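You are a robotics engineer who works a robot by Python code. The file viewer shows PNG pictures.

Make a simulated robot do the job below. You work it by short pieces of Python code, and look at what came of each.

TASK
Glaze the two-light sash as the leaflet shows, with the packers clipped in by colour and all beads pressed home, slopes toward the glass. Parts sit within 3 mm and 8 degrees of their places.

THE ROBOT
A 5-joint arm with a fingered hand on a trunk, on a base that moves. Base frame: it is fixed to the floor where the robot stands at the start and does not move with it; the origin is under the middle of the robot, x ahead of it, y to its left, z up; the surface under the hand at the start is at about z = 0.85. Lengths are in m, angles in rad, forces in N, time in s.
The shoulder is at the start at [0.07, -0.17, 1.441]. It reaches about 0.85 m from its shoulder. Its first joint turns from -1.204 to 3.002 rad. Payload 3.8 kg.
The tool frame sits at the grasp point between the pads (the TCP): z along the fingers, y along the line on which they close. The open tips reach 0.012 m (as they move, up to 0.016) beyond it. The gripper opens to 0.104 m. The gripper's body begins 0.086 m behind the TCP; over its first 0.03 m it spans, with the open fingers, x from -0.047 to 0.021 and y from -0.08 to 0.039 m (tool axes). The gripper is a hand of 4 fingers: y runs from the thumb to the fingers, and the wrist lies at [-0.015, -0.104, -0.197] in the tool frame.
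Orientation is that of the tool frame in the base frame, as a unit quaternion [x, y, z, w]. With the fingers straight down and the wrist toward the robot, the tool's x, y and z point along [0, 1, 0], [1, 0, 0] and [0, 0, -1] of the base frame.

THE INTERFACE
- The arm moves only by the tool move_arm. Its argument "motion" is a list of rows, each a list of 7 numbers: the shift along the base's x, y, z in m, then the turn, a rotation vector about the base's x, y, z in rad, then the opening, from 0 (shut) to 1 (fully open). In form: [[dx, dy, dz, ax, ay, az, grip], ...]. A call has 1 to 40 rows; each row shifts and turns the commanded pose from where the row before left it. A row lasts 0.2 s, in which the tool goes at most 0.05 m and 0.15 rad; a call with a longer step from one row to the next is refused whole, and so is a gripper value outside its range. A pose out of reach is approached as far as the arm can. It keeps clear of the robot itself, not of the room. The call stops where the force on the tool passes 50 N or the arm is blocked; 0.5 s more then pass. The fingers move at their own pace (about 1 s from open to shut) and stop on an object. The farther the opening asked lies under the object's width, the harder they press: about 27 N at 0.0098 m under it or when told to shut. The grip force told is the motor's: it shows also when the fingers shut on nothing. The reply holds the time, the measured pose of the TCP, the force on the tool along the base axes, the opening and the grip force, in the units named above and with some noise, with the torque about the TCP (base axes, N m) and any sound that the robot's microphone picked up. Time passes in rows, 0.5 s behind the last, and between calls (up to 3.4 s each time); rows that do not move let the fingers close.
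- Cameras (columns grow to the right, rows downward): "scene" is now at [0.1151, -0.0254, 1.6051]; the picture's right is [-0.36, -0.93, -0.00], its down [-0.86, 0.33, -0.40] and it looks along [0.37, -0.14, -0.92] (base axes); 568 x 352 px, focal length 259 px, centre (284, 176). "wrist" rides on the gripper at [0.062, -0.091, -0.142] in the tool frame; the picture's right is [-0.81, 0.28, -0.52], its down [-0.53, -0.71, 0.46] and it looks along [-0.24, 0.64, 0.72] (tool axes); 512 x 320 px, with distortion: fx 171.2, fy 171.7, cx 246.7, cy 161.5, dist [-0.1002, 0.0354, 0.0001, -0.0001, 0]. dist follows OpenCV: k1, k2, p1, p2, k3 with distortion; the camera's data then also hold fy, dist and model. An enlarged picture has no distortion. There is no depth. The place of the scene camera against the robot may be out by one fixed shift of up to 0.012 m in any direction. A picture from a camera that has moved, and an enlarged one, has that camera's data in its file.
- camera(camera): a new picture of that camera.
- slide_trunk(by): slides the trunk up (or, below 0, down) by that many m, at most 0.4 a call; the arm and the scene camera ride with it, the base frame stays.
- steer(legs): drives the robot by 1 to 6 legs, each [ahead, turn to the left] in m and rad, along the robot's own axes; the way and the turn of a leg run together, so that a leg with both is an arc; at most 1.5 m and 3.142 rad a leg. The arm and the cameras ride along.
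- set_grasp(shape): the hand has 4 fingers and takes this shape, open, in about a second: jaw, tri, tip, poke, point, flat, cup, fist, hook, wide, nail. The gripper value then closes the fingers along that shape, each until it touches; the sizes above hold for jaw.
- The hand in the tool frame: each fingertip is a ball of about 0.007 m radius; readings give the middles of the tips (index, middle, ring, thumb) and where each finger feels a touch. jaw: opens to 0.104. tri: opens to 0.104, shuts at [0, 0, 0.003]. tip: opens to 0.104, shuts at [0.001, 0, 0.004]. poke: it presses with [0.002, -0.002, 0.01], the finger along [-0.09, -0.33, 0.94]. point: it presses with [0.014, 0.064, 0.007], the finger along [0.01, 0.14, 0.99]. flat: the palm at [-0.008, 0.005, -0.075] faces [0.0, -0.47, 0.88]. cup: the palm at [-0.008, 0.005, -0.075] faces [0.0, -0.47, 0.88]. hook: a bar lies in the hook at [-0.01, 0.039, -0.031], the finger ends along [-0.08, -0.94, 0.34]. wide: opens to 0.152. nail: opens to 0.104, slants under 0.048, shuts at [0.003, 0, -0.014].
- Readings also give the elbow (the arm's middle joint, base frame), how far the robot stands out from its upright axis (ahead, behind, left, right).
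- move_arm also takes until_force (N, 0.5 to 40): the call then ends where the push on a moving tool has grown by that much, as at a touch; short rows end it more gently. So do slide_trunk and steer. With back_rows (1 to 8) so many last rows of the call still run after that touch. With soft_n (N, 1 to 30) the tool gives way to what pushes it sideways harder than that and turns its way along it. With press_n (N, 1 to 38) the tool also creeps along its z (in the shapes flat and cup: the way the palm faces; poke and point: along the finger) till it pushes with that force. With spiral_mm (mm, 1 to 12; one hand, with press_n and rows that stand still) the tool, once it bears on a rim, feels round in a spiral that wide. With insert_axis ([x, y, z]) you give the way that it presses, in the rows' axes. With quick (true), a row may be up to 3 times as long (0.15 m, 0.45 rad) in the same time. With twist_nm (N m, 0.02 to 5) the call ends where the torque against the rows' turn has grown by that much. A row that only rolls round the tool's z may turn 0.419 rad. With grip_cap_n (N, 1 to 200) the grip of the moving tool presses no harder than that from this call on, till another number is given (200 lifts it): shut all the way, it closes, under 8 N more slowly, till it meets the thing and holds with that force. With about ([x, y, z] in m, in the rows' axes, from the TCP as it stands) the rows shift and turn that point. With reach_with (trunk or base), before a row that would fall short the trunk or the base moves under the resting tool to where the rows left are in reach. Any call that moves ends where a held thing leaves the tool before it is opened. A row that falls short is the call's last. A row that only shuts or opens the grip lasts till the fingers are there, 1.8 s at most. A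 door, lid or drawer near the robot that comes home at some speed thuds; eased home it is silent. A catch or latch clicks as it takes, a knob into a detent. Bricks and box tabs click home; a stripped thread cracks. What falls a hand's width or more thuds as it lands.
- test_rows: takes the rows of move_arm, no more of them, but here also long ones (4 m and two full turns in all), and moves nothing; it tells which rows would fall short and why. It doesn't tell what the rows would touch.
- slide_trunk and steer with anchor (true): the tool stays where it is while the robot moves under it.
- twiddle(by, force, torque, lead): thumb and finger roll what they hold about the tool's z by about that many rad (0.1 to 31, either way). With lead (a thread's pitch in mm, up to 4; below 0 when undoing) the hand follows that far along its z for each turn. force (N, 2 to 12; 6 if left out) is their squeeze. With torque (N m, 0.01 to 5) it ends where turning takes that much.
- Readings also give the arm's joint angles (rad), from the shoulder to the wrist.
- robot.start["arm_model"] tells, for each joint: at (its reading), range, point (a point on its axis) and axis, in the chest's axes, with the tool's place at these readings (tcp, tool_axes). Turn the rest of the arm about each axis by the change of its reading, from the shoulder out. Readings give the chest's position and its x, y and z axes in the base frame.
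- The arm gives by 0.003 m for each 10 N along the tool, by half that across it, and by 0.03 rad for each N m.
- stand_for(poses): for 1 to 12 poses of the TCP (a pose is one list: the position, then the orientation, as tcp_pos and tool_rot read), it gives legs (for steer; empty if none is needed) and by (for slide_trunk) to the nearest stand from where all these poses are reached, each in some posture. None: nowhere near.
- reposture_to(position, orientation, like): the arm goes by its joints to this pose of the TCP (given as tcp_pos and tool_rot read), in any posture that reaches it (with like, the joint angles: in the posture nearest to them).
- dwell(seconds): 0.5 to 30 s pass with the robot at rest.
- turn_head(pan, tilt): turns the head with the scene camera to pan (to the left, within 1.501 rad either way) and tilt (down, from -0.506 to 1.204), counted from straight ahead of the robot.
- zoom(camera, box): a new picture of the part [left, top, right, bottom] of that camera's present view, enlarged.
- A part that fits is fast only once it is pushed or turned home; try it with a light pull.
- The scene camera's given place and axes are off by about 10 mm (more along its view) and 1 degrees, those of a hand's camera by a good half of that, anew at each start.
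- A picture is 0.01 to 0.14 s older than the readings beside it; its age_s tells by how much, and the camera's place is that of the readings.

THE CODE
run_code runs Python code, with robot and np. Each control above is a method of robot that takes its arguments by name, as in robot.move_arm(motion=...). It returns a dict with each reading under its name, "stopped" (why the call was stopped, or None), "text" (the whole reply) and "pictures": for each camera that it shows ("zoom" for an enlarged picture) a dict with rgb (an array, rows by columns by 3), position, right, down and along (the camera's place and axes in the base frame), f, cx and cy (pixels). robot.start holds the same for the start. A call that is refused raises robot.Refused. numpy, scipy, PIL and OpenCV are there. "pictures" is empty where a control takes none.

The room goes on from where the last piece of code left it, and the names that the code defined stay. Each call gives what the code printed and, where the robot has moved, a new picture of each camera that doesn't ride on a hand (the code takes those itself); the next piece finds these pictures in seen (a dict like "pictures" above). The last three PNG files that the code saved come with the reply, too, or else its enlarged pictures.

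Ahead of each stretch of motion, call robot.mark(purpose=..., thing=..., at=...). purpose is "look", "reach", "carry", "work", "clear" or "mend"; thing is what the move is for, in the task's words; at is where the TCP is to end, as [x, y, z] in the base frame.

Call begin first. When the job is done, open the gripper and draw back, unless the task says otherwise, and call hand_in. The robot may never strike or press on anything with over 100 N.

Request:
begin()

```text
The code runs in /workdir/runs/start0.
time_s: 0.0
tcp_pos: [0.3486, -0.4871, 0.981]
tool_rot: [0.707, 0.707, 0.0, 0.0]
contact_force: [0.4, 0.7, -0.2]
torque: [0.01, 0.04, -0.01]
gripper_width: 0.1035
finger_force: 0.1
shape: jaw
fingertips: [[0.0057, 0.0575, 0.003], [-0.0105, 0.0583, 0.0041], [-0.028, 0.0593, 0.0005], [0.0006, -0.0591, 0.0021]]
joint angles: [-0.925, 1.511, 0.0, 1.698, 0.0, -0.127, 1.511]
elbow: [0.0739, -0.5083, 1.4026]
trunk travel left (down, up): [-0.894, 0.046]
robot x, y, heading: [0.0005, -0.0013, 0.003]
stands out: [0.424, 0.272, 0.309, 0.575]
chest position: [0.0011, -0.001, 1.4422]
chest axes: [[1.0, 0.0, 0.0], [0.0, 1.0, 0.0003], [0.0, -0.0003, 1.0]]
head pan, tilt: [-0.367, 1.161]
at 0 s; pictures: scene
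```

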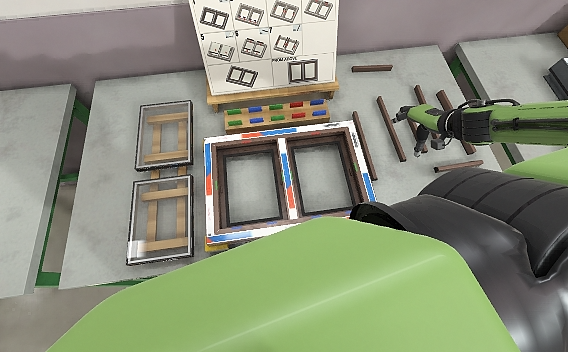

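```python
import json
from PIL import Image
print({k:v for k,v in robot.start.items() if k not in ('pictures','text')})
p=robot.start['pictures']['scene']
print({k:v for k,v in p.items() if k!='rgb'})
def save(p,name,scale=1):
    im=Image.fromarray(np.asarray(p['rgb']).astype('uint8'))
    if scale!=1: im=im.resize((int(im.width*scale),int(im.height*scale)),Image.LANCZOS)
    im.save(name)
r=robot.zoom(camera='scene',box=[180,0,350,105])
z=r['pictures']['zoom']; print(z['rgb'].shape, {k:v for k,v in z.items() if k!='rgb'})
save(z,'z1.png')
r=robot.zoom(camera='scene',box=[190,85,400,260])
save(r['pictures']['zoom'],'z2.png')
r=robot.camera(camera='wrist')
save(r['pictures']['wrist'],'w.png',2)
```

```text
{'stopped': None, 'time_s': 0.0, 'tcp_pos': [0.3486, -0.4871, 0.981], 'tool_rot': [0.707, 0.707, 0.0, 0.0], 'contact_force': [0.4, 0.7, -0.2], 'torque': [0.01, 0.04, -0.01], 'gripper_width': 0.1035, 'finger_force': 0.1, 'shape': 'jaw', 'fingertips': [[0.0057, 0.0575, 0.003], [-0.0105, 0.0583, 0.0041], [-0.028, 0.0593, 0.0005], [0.0006, -0.0591, 0.0021]], 'joint angles': [-0.925, 1.511, 0.0, 1.698, 0.0, -0.127, 1.511], 'elbow': [0.0739, -0.5083, 1.4026], 'trunk travel left (down, up)': [-0.894, 0.046], 'robot x, y, heading': [0.0005, -0.0013, 0.003], 'stands out': [0.424, 0.272, 0.309, 0.575], 'chest position': [0.0011, -0.001, 1.4422], 'chest axes': [[1.0, 0.0, 0.0], [0.0, 1.0, 0.0003], [0.0, -0.0003, 1.0]], 'head pan, tilt': [-0.367, 1.161], 'arm_model': {'at': [-0.92502, 1.51146, 0.0, 1.6989, 0.0, -0.12828, 1.51146], 'range': [[-1.15192, 2.96706], [-0.40143, 2.56563], [0.0, 0.0], [0.03491, 2.51327], [0.0, 0.0], [-2.00713, 2.00713], [-3.00197, 3.00197]], 'point': [[0.07, -0.1, 0.0001], [0.07, -0.1691, 0.0001], [0.0652, -0.2708, -0.0035], [0.0717, -0.5081, -0.0356], [0.1273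, -0.5259, -0.1111], [0.2436, -0.5013, -0.2629], [0.2767, -0.5014, -0.3068]], 'axis': [[0.0, -1.0, 0.0003], [-0.6018, 0.0002, 0.7986], [0.0, 0.0, 0.0], [0.7972, -0.0591, 0.6008], [0.0, 0.0, 0.0], [0.7972, -0.0591, 0.6008], [0.6018, -0.0003, -0.7986]], 'slides': [False, False, False, False, False, False, False], 'tcp': [0.348, -0.4864, -0.4601], 'tool_axes': [[0.0, 1.0, -0.0003], [1.0, 0.0, 0.0], [0.0, -0.0003, -1.0]]}}
{'position': array([ 0.1151, -0.0254,  1.6051]), 'right': array([-3.581e-01, -9.337e-01, -3.000e-04]), 'down': array([-0.8561,  0.3285, -0.3989]), 'along': array([ 0.3726, -0.1426, -0.917 ]), 'f': 258.6, 'cx': 284.0, 'cy': 176.0, 'age_s': 0.031}
(352, 568, 3) {'position': array([ 0.1151, -0.0254,  1.6051]), 'right': array([-3.581e-01, -9.337e-01, -3.000e-04]), 'down': array([-0.8561,  0.3285, -0.3989]), 'along': array([ 0.3726, -0.1426, -0.917 ]), 'f': 863.9, 'cx': 347.5, 'cy': 588.0, 'age_s': 0.031}
at 0 s; pictures: z1.png, z2.png, w.png
```

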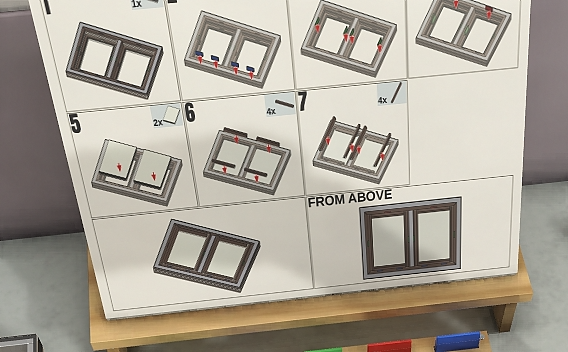

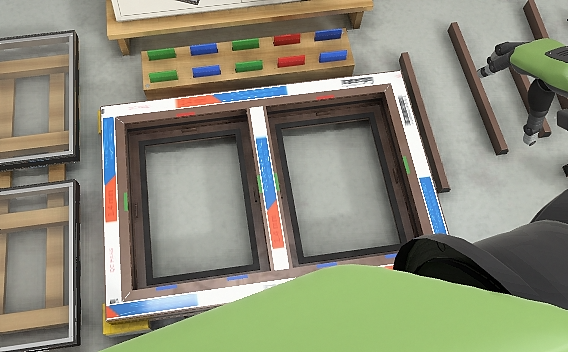

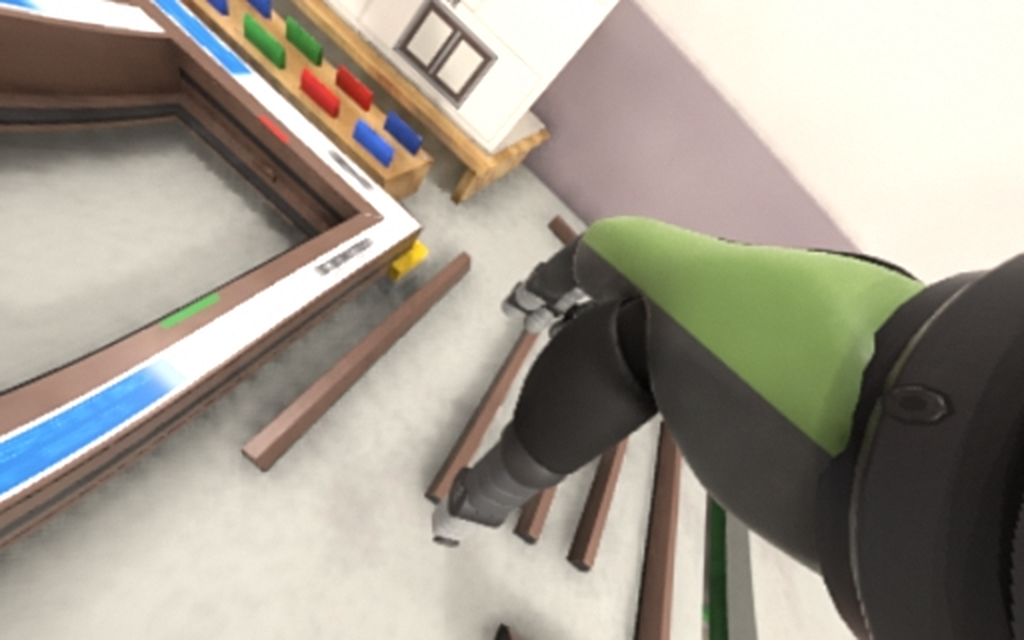

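```python
robot.mark(purpose='look',thing='leaflet',at=[0.3486,-0.4871,0.981])
r=robot.turn_head(pan=-0.3,tilt=0.75)
print(r['text'])
r=robot.camera(camera='scene'); S1=r['pictures']['scene']; save(S1,'s.png',2)
```

```text
time_s: 1.3
tcp_pos: [0.3486, -0.4871, 0.981]
tool_rot: [0.707, 0.707, 0.0, 0.0]
contact_force: [1.0, -0.2, 0.8]
torque: [-0.01, -0.01, 0.01]
gripper_width: 0.1035
finger_force: 0.1
shape: jaw
fingertips: [[0.0057, 0.0575, 0.003], [-0.0105, 0.0583, 0.0041], [-0.028, 0.0593, 0.0005], [0.0006, -0.0591, 0.0021]]
joint angles: [-0.925, 1.511, 0.0, 1.698, 0.0, -0.127, 1.511]
elbow: [0.0739, -0.5083, 1.4026]
trunk travel left (down, up): [-0.894, 0.046]
robot x, y, heading: [0.0005, -0.0013, 0.003]
stands out: [0.424, 0.272, 0.309, 0.575]
chest position: [0.0011, -0.001, 1.4422]
chest axes: [[1.0, 0.0, 0.0], [0.0, 1.0, 0.0003], [0.0, -0.0003, 1.0]]
head pan, tilt: [-0.298, 0.75]
at 1 s; pictures: scene, s.png
```

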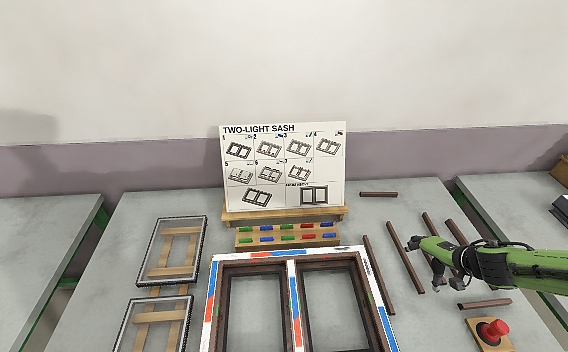

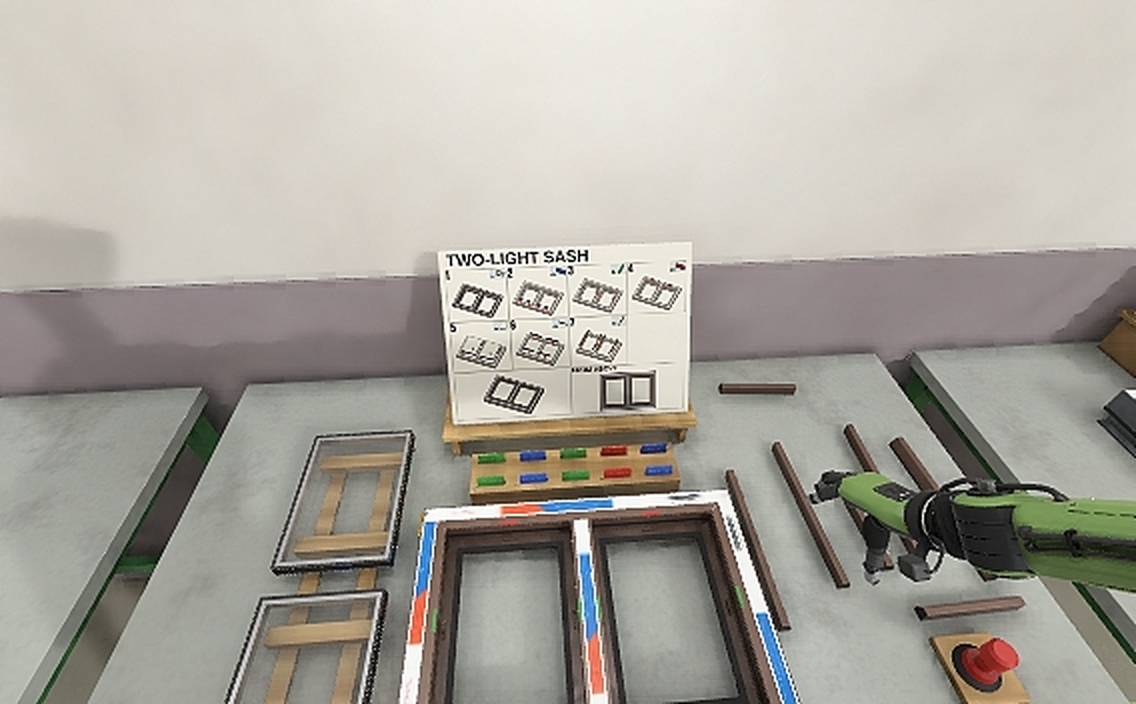

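```python
def zoom(box,name=None,scale=2,cam='scene'):
    r=robot.zoom(camera=cam,box=list(box)); z=r['pictures']['zoom']
    if name: save(z,name,scale)
    return z
zoom([215,118,290,165],'a.png')
zoom([280,118,355,165],'b.png')
zoom([218,156,318,218],'c.png')
```

```text
at 1 s; pictures: a.png, b.png, c.png
```

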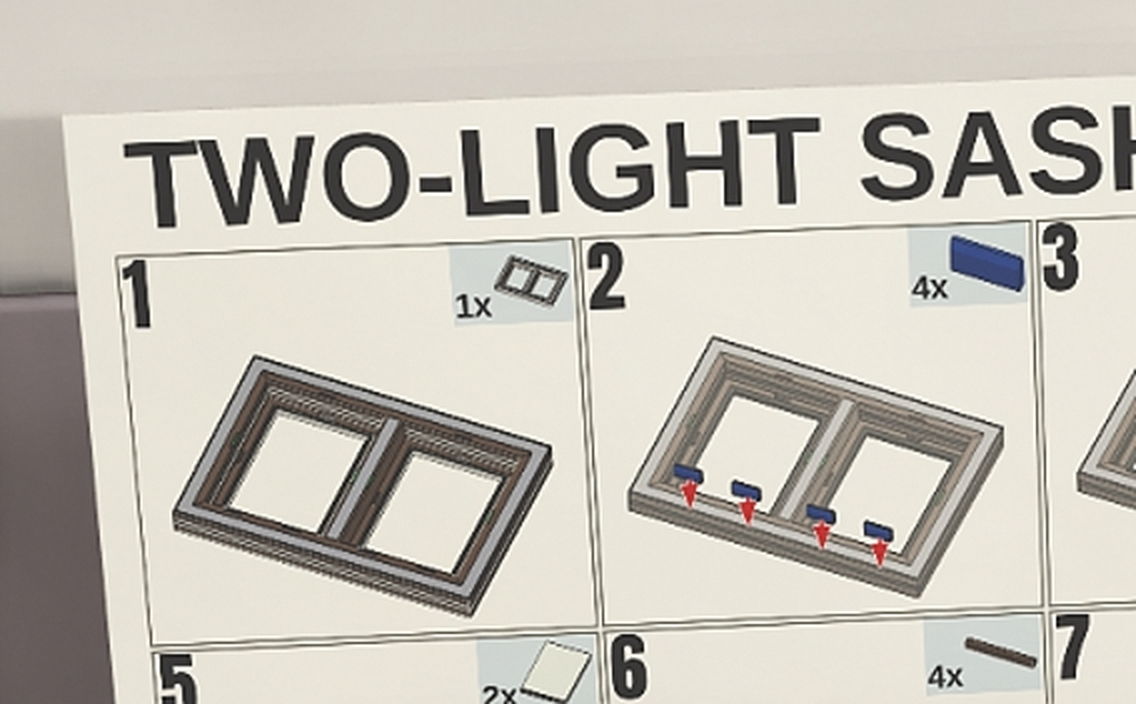

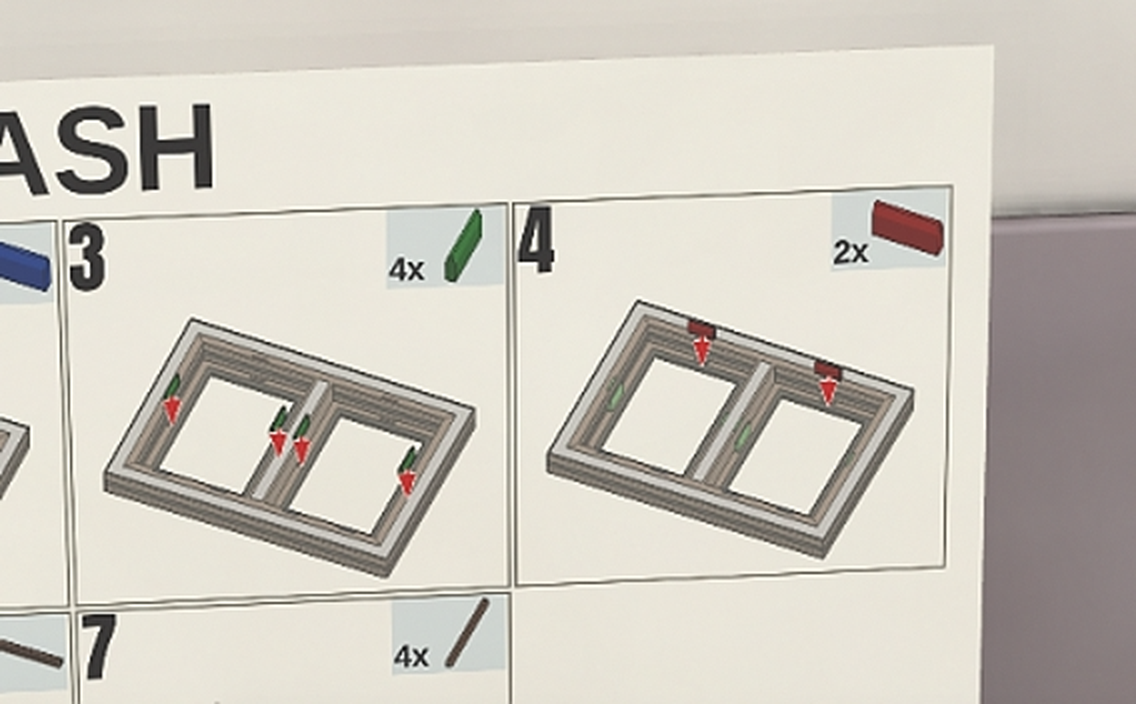

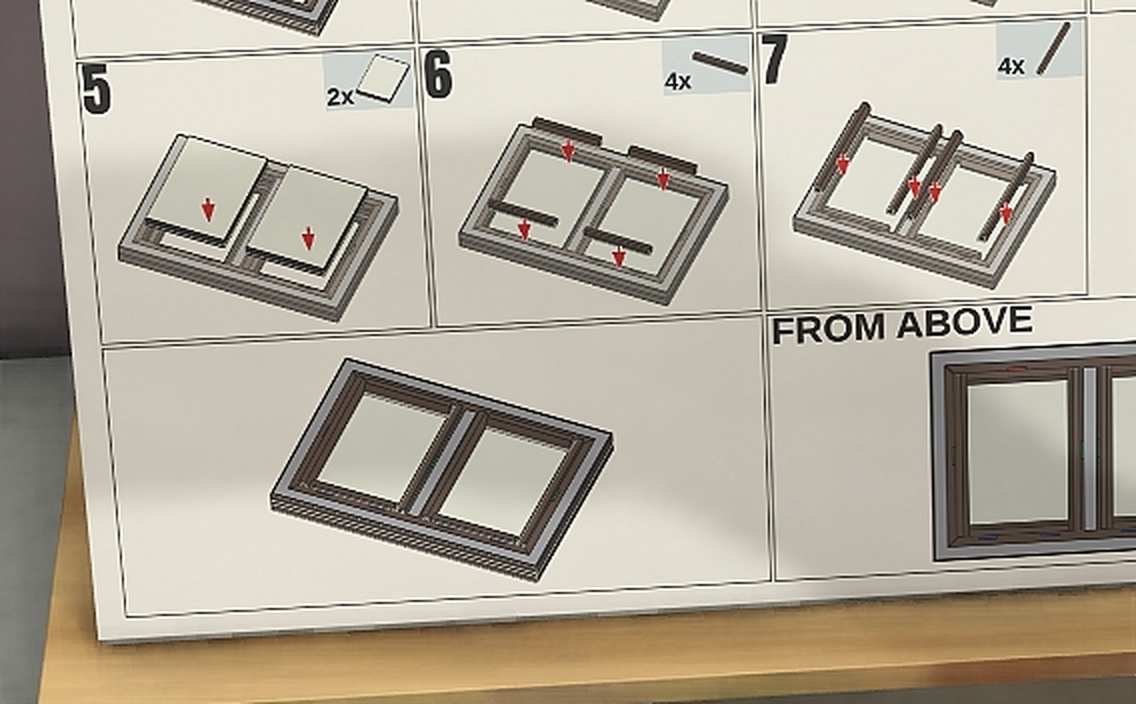

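```python
zoom([292,182,338,212],'a.png')
zoom([253,156,288,180],'b.png')
zoom([283,156,318,180],'c.png')
```

```text
at 1 s; pictures: a.png, b.png, c.png
```

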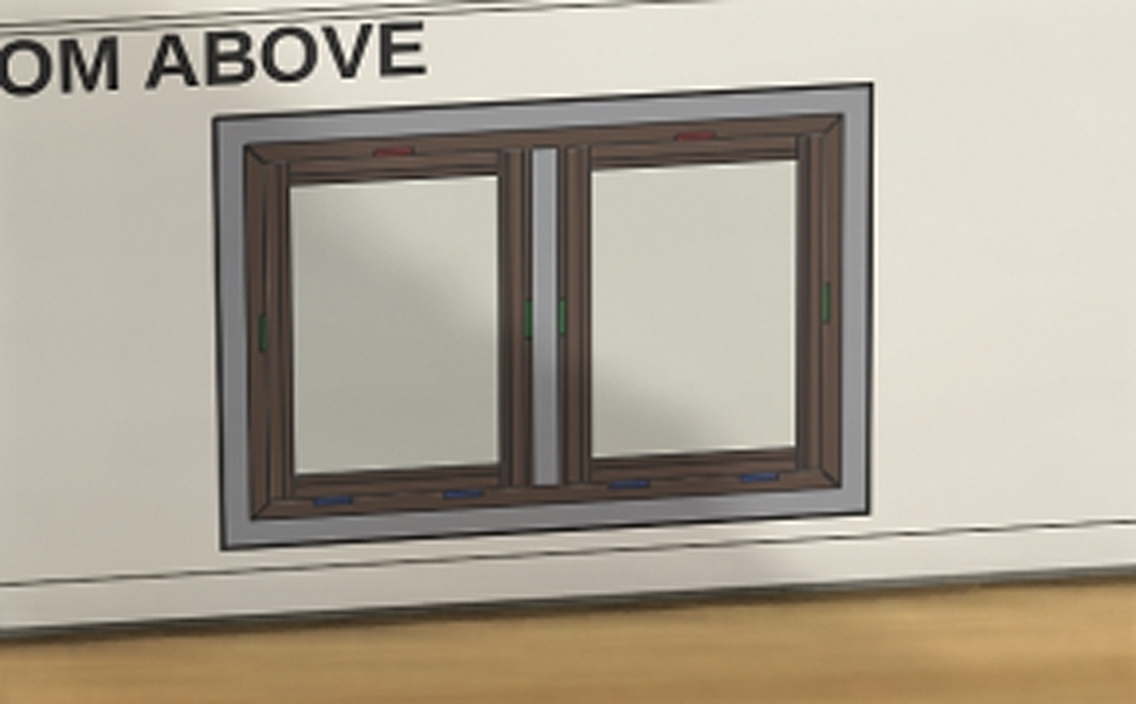

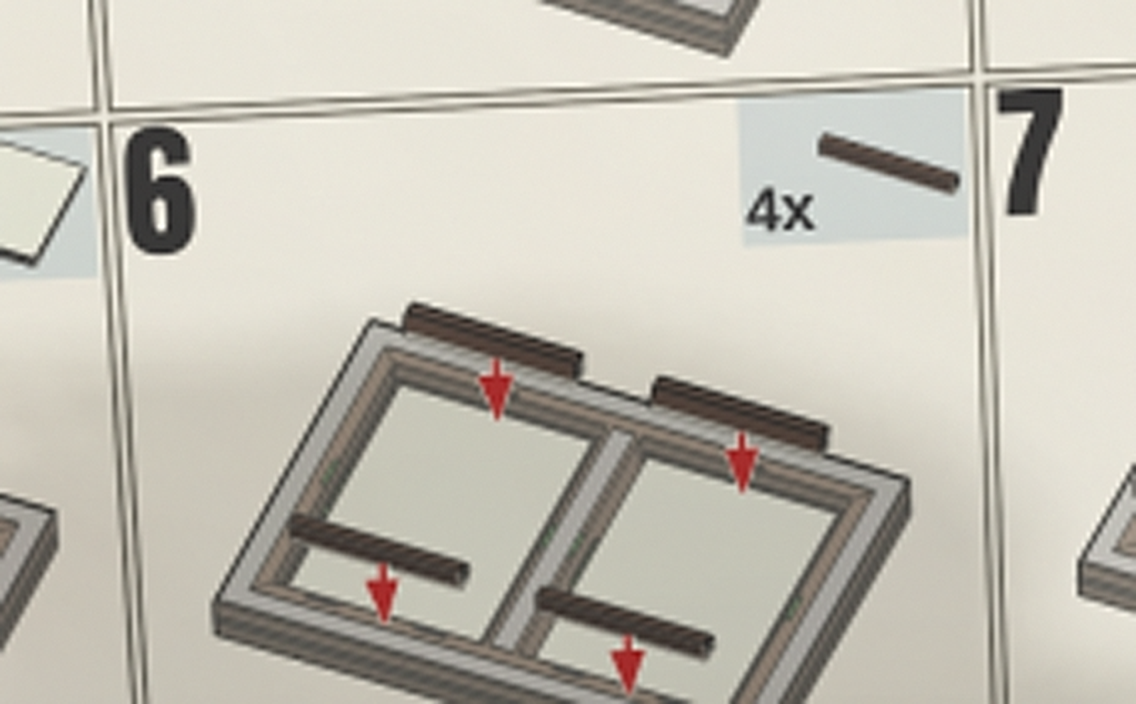

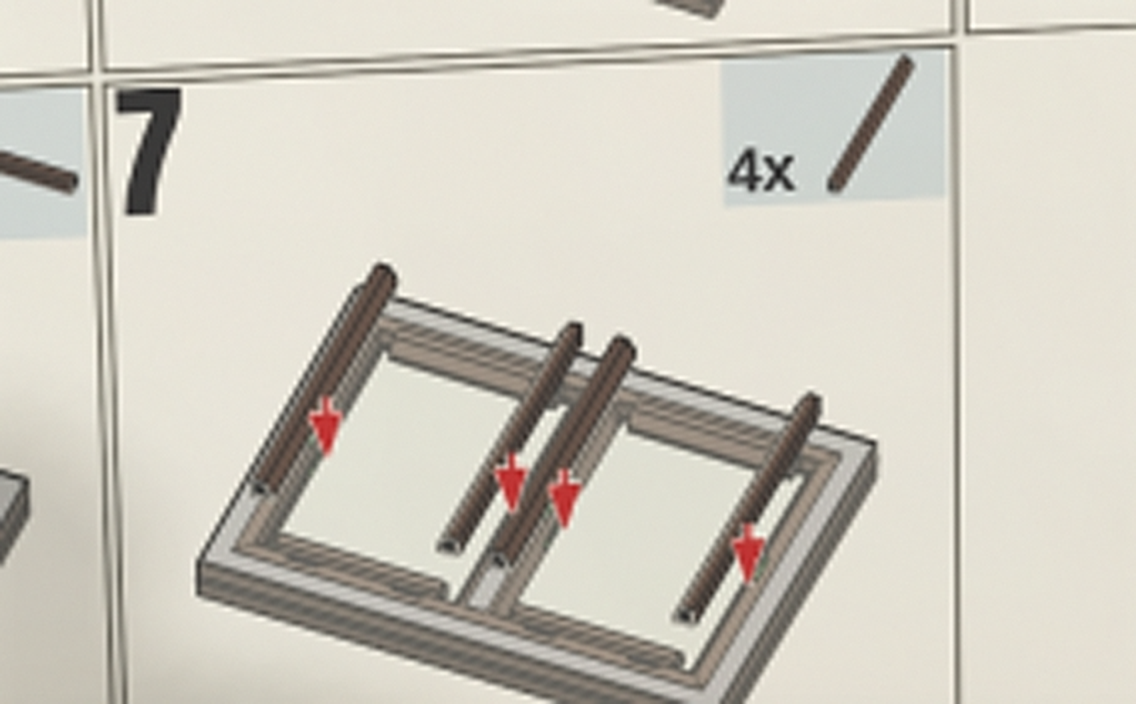

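```python
zoom([230,215,350,289],'a.png')
zoom([195,240,305,308],'b.png')
zoom([345,180,545,340],'c.png')
```

```text
at 1 s; pictures: a.png, b.png, c.png
```

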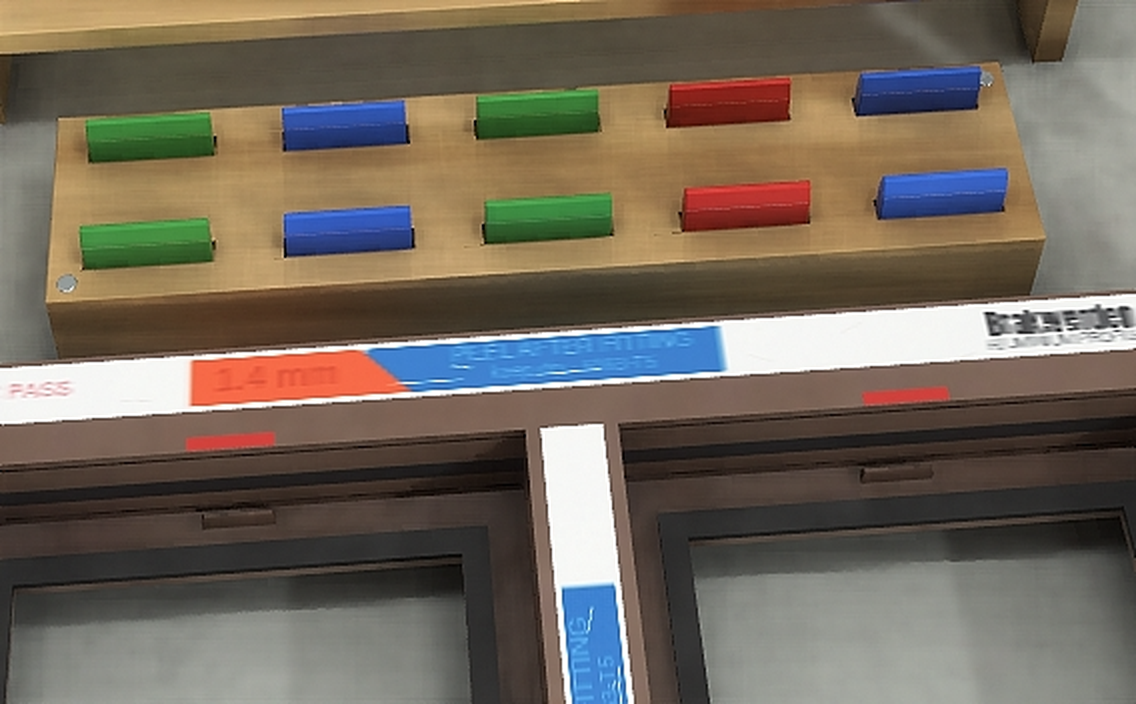

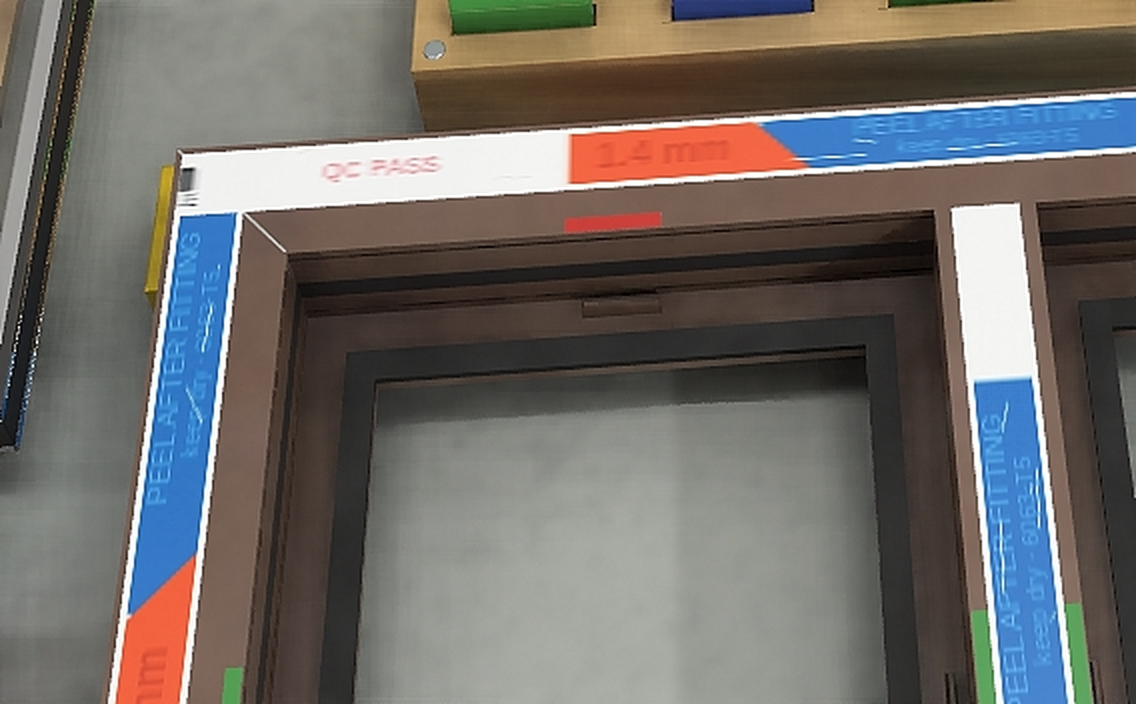

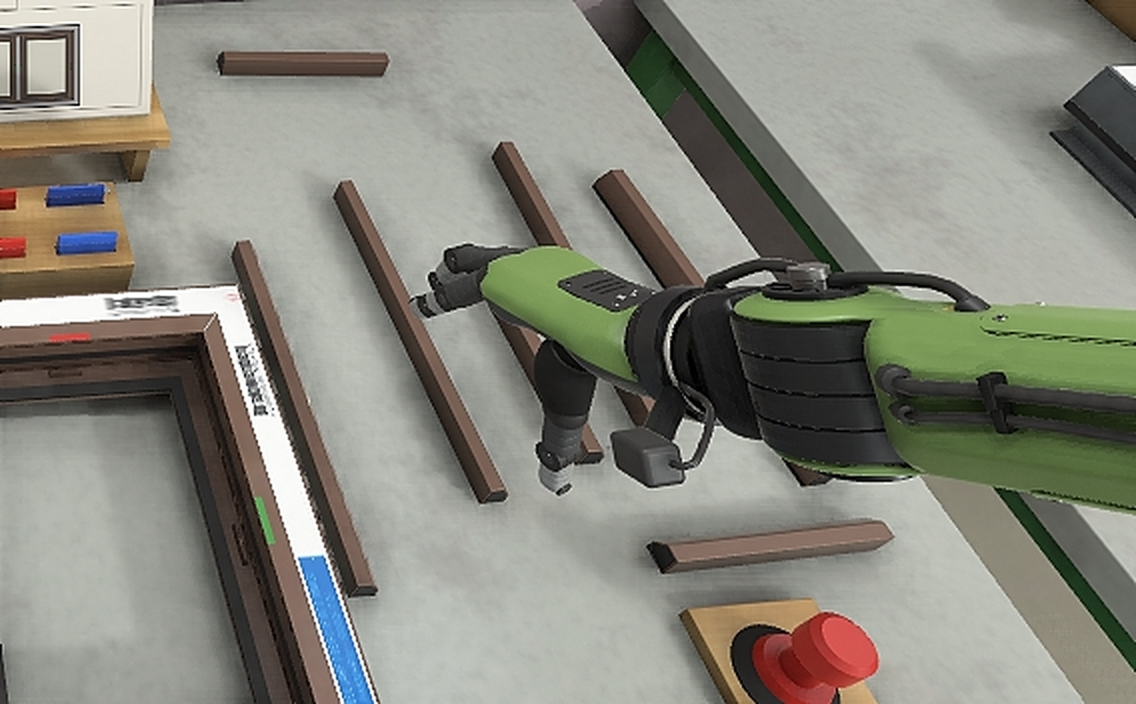

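```python
import time, pickle, cv2
from scipy.spatial.transform import Rotation as Rot
from scipy.optimize import least_squares, brentq
np.set_printoptions(precision=4,suppress=True,linewidth=160)
def mosaic(cam='scene',box=(0,0,568,352),k=4):
    # stitch enlarged tiles into one big pinhole picture
    W,H=(568,352) if cam=='scene' else (512,320)
    tw,th=W/k,H/k
    x0,y0,x1,y1=box
    nx=int(np.ceil((x1-x0)/tw-1e-6)); ny=int(np.ceil((y1-y0)/th-1e-6))
    x0=min(x0,W-nx*tw); y0=min(y0,H-ny*th)
    big=np.zeros((ny*H,nx*W,3),np.uint8); P=None
    for j in range(ny):
        for i in range(nx):
            z=zoom([x0+i*tw,y0+j*th,x0+(i+1)*tw,y0+(j+1)*th],cam=cam)
            big[j*H:(j+1)*H,i*W:(i+1)*W]=z['rgb']
            if P is None: P={a:b for a,b in z.items() if a!='rgb'}
    P['rgb']=big
    return P
t=time.time()
M1=mosaic(box=(0,176,568,352),k=4)
print(time.time()-t,{k:v for k,v in M1.items() if k!='rgb'},M1['rgb'].shape)
save(M1,'a.png',0.8)
```

```text
5.670019149780273 {'position': array([ 0.1481, -0.0307,  1.6409]), 'right': array([-0.2948, -0.9555, -0.0003]), 'down': array([-0.652 ,  0.2014, -0.731 ]), 'along': array([ 0.6985, -0.2153, -0.6824]), 'f': 1034.2, 'cx': 1136.0, 'cy': 0.0, 'age_s': 0.034} (704, 2272, 3)
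at 1 s; pictures: a.png
```

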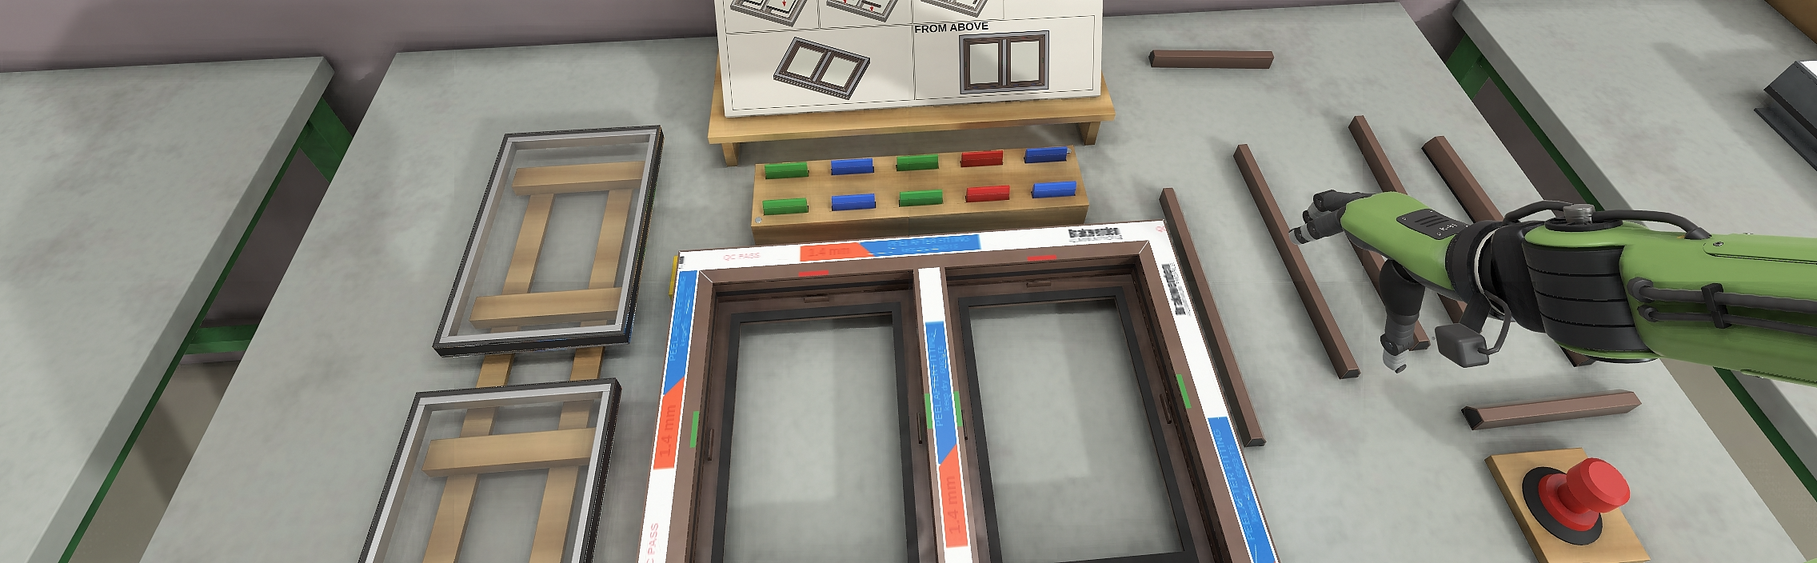

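```python
robot.mark(purpose='look',thing='sash and panes',at=[0.3486,-0.4871,0.981])
r=robot.turn_head(pan=0.0,tilt=1.1)
M2=mosaic(box=(0,0,568,352),k=4)
save(M2,'a.png',0.8)
print({k:v for k,v in M2.items() if k!='rgb'})
```

```text
{'position': array([ 0.1254, -0.0004,  1.6095]), 'right': array([ 0.0016, -1.    , -0.0003]), 'down': array([-0.8914, -0.0013, -0.4532]), 'along': array([ 0.4532,  0.001 , -0.8914]), 'f': 1034.2, 'cx': 1136.0, 'cy': 704.0, 'age_s': 0.029}
at 2 s; pictures: scene, a.png
```

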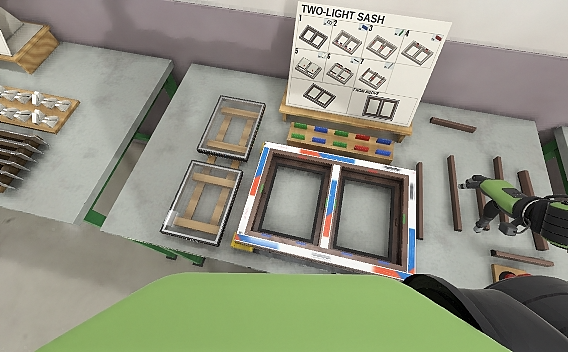

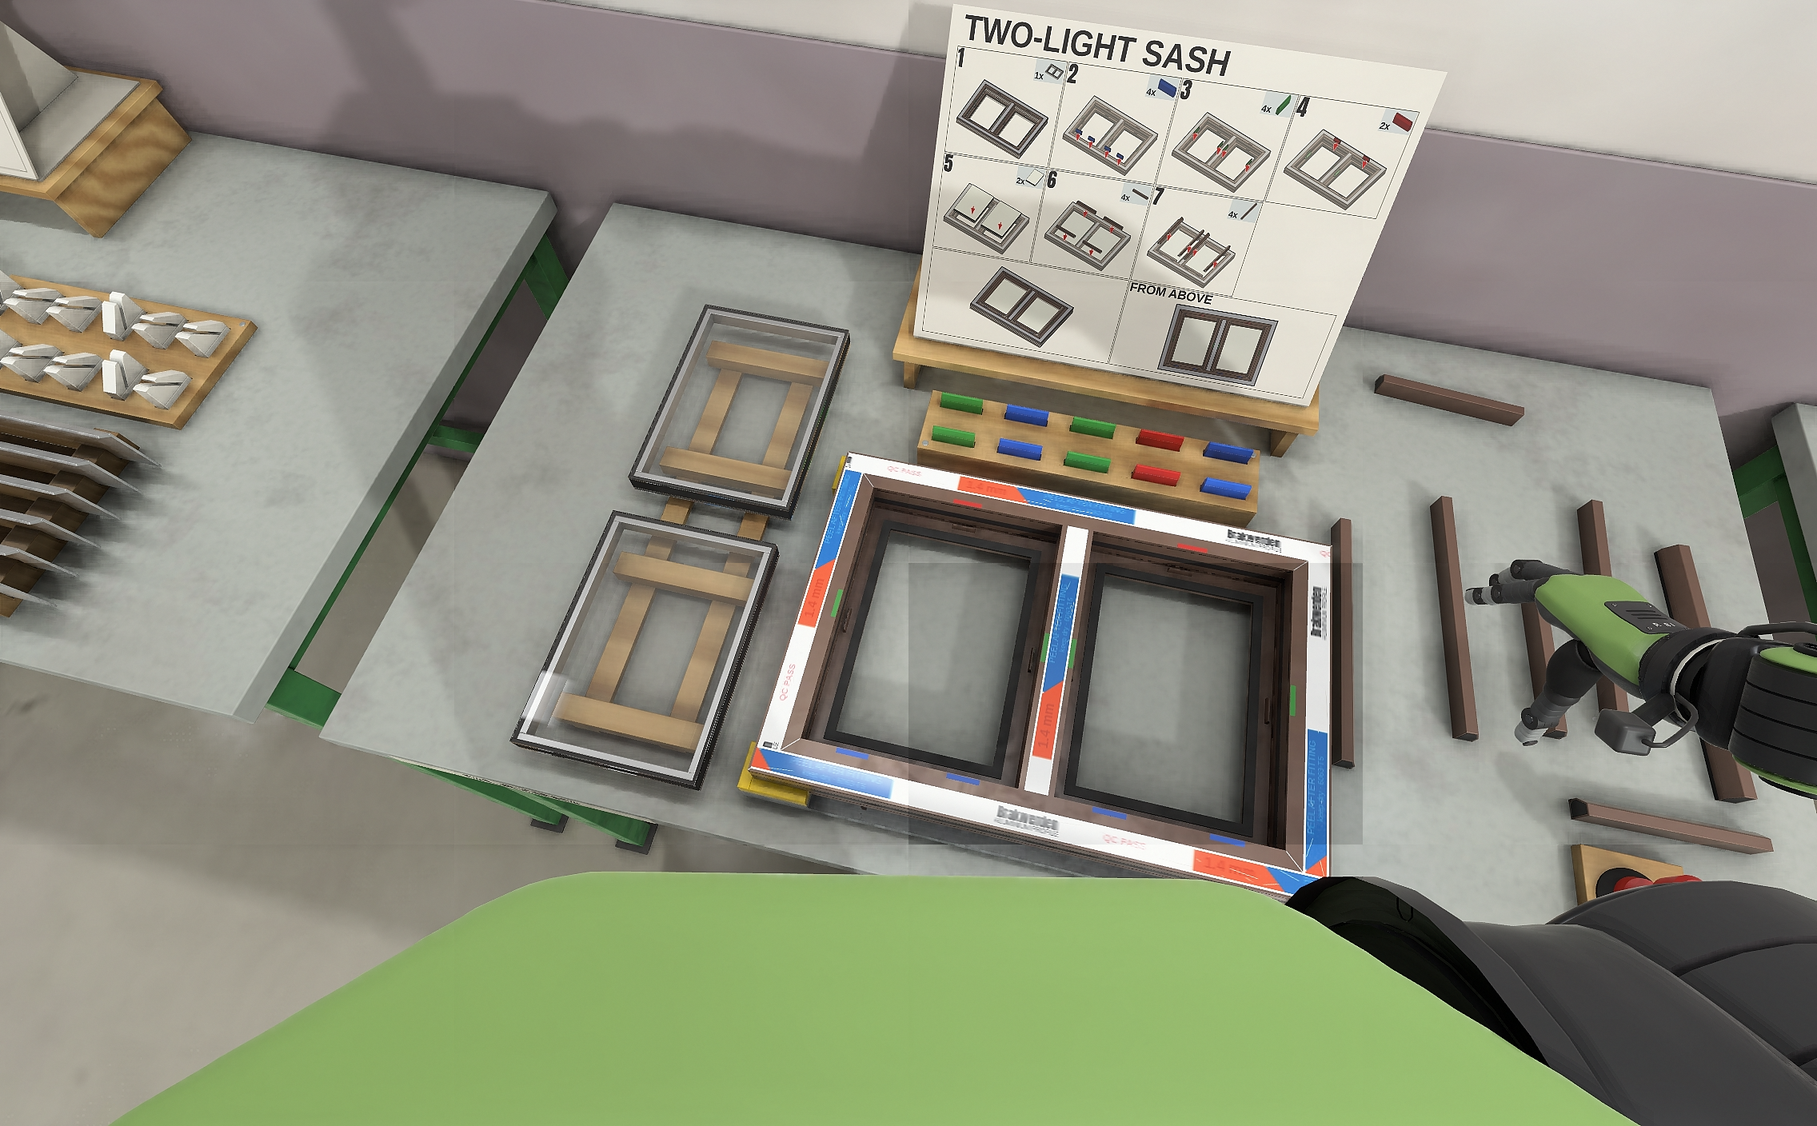

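```python
from PIL import ImageDraw
def camR(P): 
    R=np.array([P['right'],P['down'],P['along']],float).T
    u,s,vt=np.linalg.svd(R); return u@vt
def proj(P,X):
    X=np.asarray(X,float); c=(X-np.asarray(P['position']))@camR(P)
    x=c[...,0]/c[...,2]; y=c[...,1]/c[...,2]
    d=P.get('dist',None)
    if d is not None and np.any(np.asarray(d)!=0):
        r2=x*x+y*y; k=1+d[0]*r2+d[1]*r2**2+d[4]*r2**3
        x,y=x*k+2*d[2]*x*y+d[3]*(r2+2*x*x), y*k+d[2]*(r2+2*y*y)+2*d[3]*x*y
    return np.stack([P['cx']+P['f']*x,P['cy']+P.get('fy',P['f'])*y],-1)
def ray(P,u,v):
    x=(u-P['cx'])/P['f']; y=(v-P['cy'])/P.get('fy',P['f'])
    d=P.get('dist',None)
    if d is not None and np.any(np.asarray(d)!=0):
        x,y=cv2.undistortPoints(np.array([[[x,y]]],float),np.eye(3),np.array(d,float))[0,0]
    w=camR(P)@np.array([x,y,1.]); return w/np.linalg.norm(w)
def bp(P,u,v,z):
    d=ray(P,u,v); o=np.asarray(P['position']); return o+d*(z-o[2])/d[2]
def ortho(P,z,xr,yr,res=0.001,grid=0.05,name=None,T=None,gamma=1.0):
    # picture: up = +x, left = +y ; T maps local->base
    xs=np.arange(xr[1],xr[0],-res); ys=np.arange(yr[1],yr[0],-res)
    X,Y=np.meshgrid(xs,ys,indexing='ij'); pts=np.stack([X,Y,np.full_like(X,z)],-1)
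    if T is not None: pts=pts@T[:3,:3].T+T[:3,3]
    uv=proj(P,pts).astype(np.float32)-0.5
    im=cv2.remap(np.asarray(P['rgb']).astype(np.uint8),uv[...,0],uv[...,1],cv2.INTER_CUBIC)
    if gamma!=1: im=(255*(im/255.)**gamma).astype(np.uint8)
    I=Image.fromarray(im)
    if grid:
        D=ImageDraw.Draw(I,'RGBA')
        for g in np.arange(np.ceil(xr[0]/grid)*grid,xr[1],grid):
            v=(xr[1]-g)/res; D.line([0,v,I.width,v],fill=(0,255,255,70)); D.text((2,v-11),'%.3f'%g,fill=(255,255,0,255))
        for g in np.arange(np.ceil(yr[0]/grid)*grid,yr[1],grid):
            u=(yr[1]-g)/res; D.line([u,0,u,I.height],fill=(0,255,255,70)); D.text((u+2,2),'%.3f'%g,fill=(255,255,0,255))
    if name: I.save(name)
    return I
ortho(M2,0.85,(0.05,0.95),(-0.9,0.6),name='a.png')
def crop(P,box,name,scale=2,gamma=1.0,step=50):
    x0,y0,x1,y1=[int(b) for b in box]
    im=np.asarray(P['rgb'])[y0:y1,x0:x1].astype(np.uint8)
    if gamma!=1: im=(255*(im/255.)**gamma).astype(np.uint8)
    I=Image.fromarray(im).resize((int((x1-x0)*scale),int((y1-y0)*scale)),Image.BICUBIC)
    D=ImageDraw.Draw(I,'RGBA')
    if step:
        for u in range(-(-x0//step)*step,x1,step): D.line([(u-x0)*scale,0,(u-x0)*scale,8],fill=(255,255,0,255)); D.text(((u-x0)*scale+2,8),str(u),fill=(255,255,0,255))
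        for v in range(-(-y0//step)*step,y1,step): D.line([0,(v-y0)*scale,8,(v-y0)*scale],fill=(255,255,0,255)); D.text((9,(v-y0)*scale-5),str(v),fill=(255,255,0,255))
    if name: I.save(name)
    return I
crop(M2,(900,480,1720,1140),'b.png',2,gamma=0.7)
```

```text
at 2 s; pictures: a.png, b.png
```

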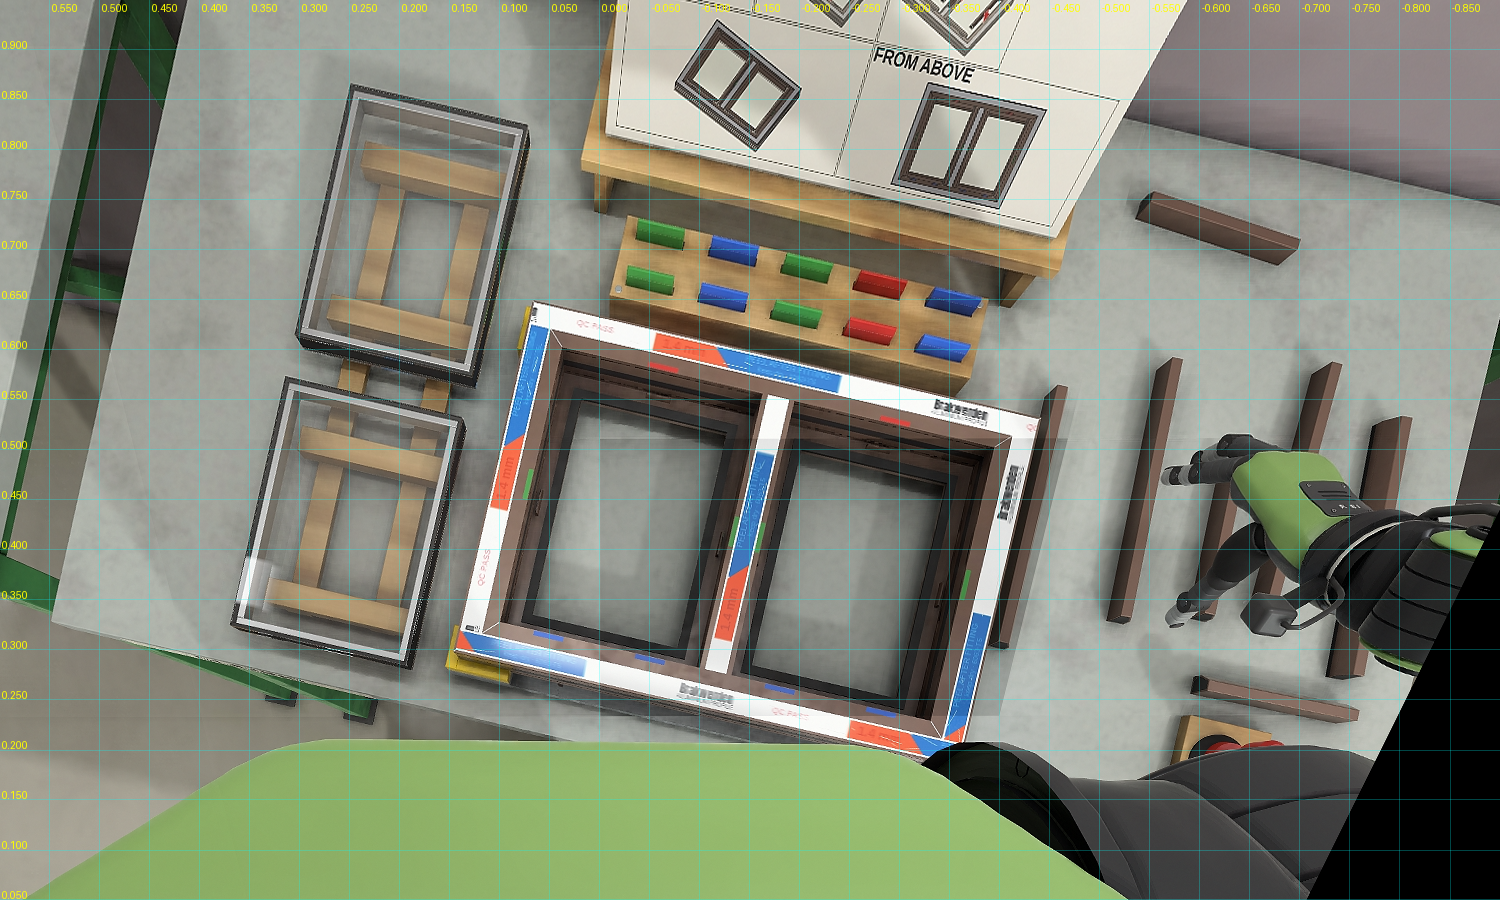

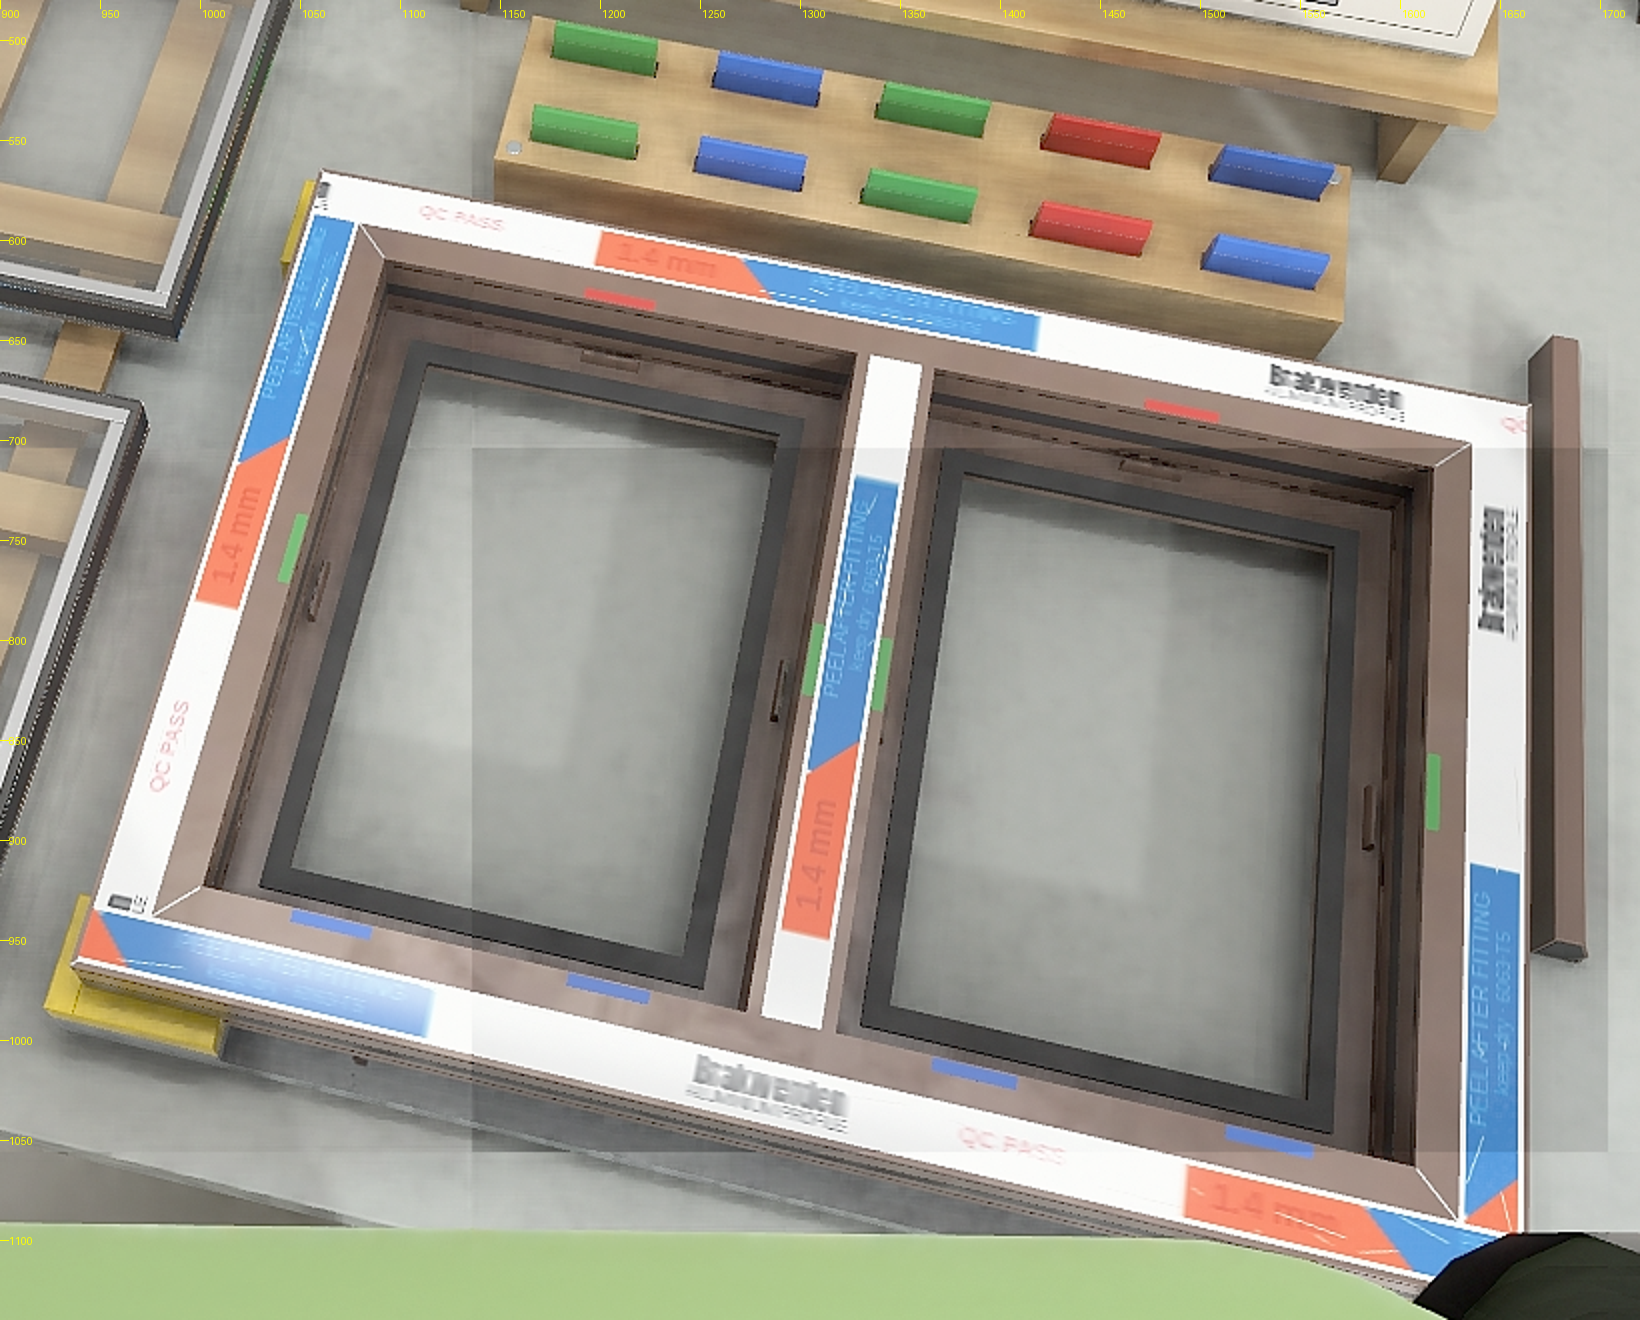

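```python
def zz(box,name,gamma=0.6,n=3,scale=2.5,cam='scene'):
    ims=[]
    for i in range(n):
        z=zoom(box,cam=cam); ims.append(z['rgb'].astype(float))
    z=dict(z); z['rgb']=np.mean(ims,0)
    im=(255*(z['rgb']/255)**gamma).astype(np.uint8)
    if name: Image.fromarray(im).resize((int(im.shape[1]*scale),int(im.shape[0]*scale)),Image.BICUBIC).save(name)
    return z
Z1=zz([265,145,345,195],'a.png')
Z2=zz([360,195,440,245],'b.png')
Z3=zz([335,125,415,175],'c.png',gamma=0.8)
```

```text
at 2 s; pictures: a.png, b.png, c.png
```

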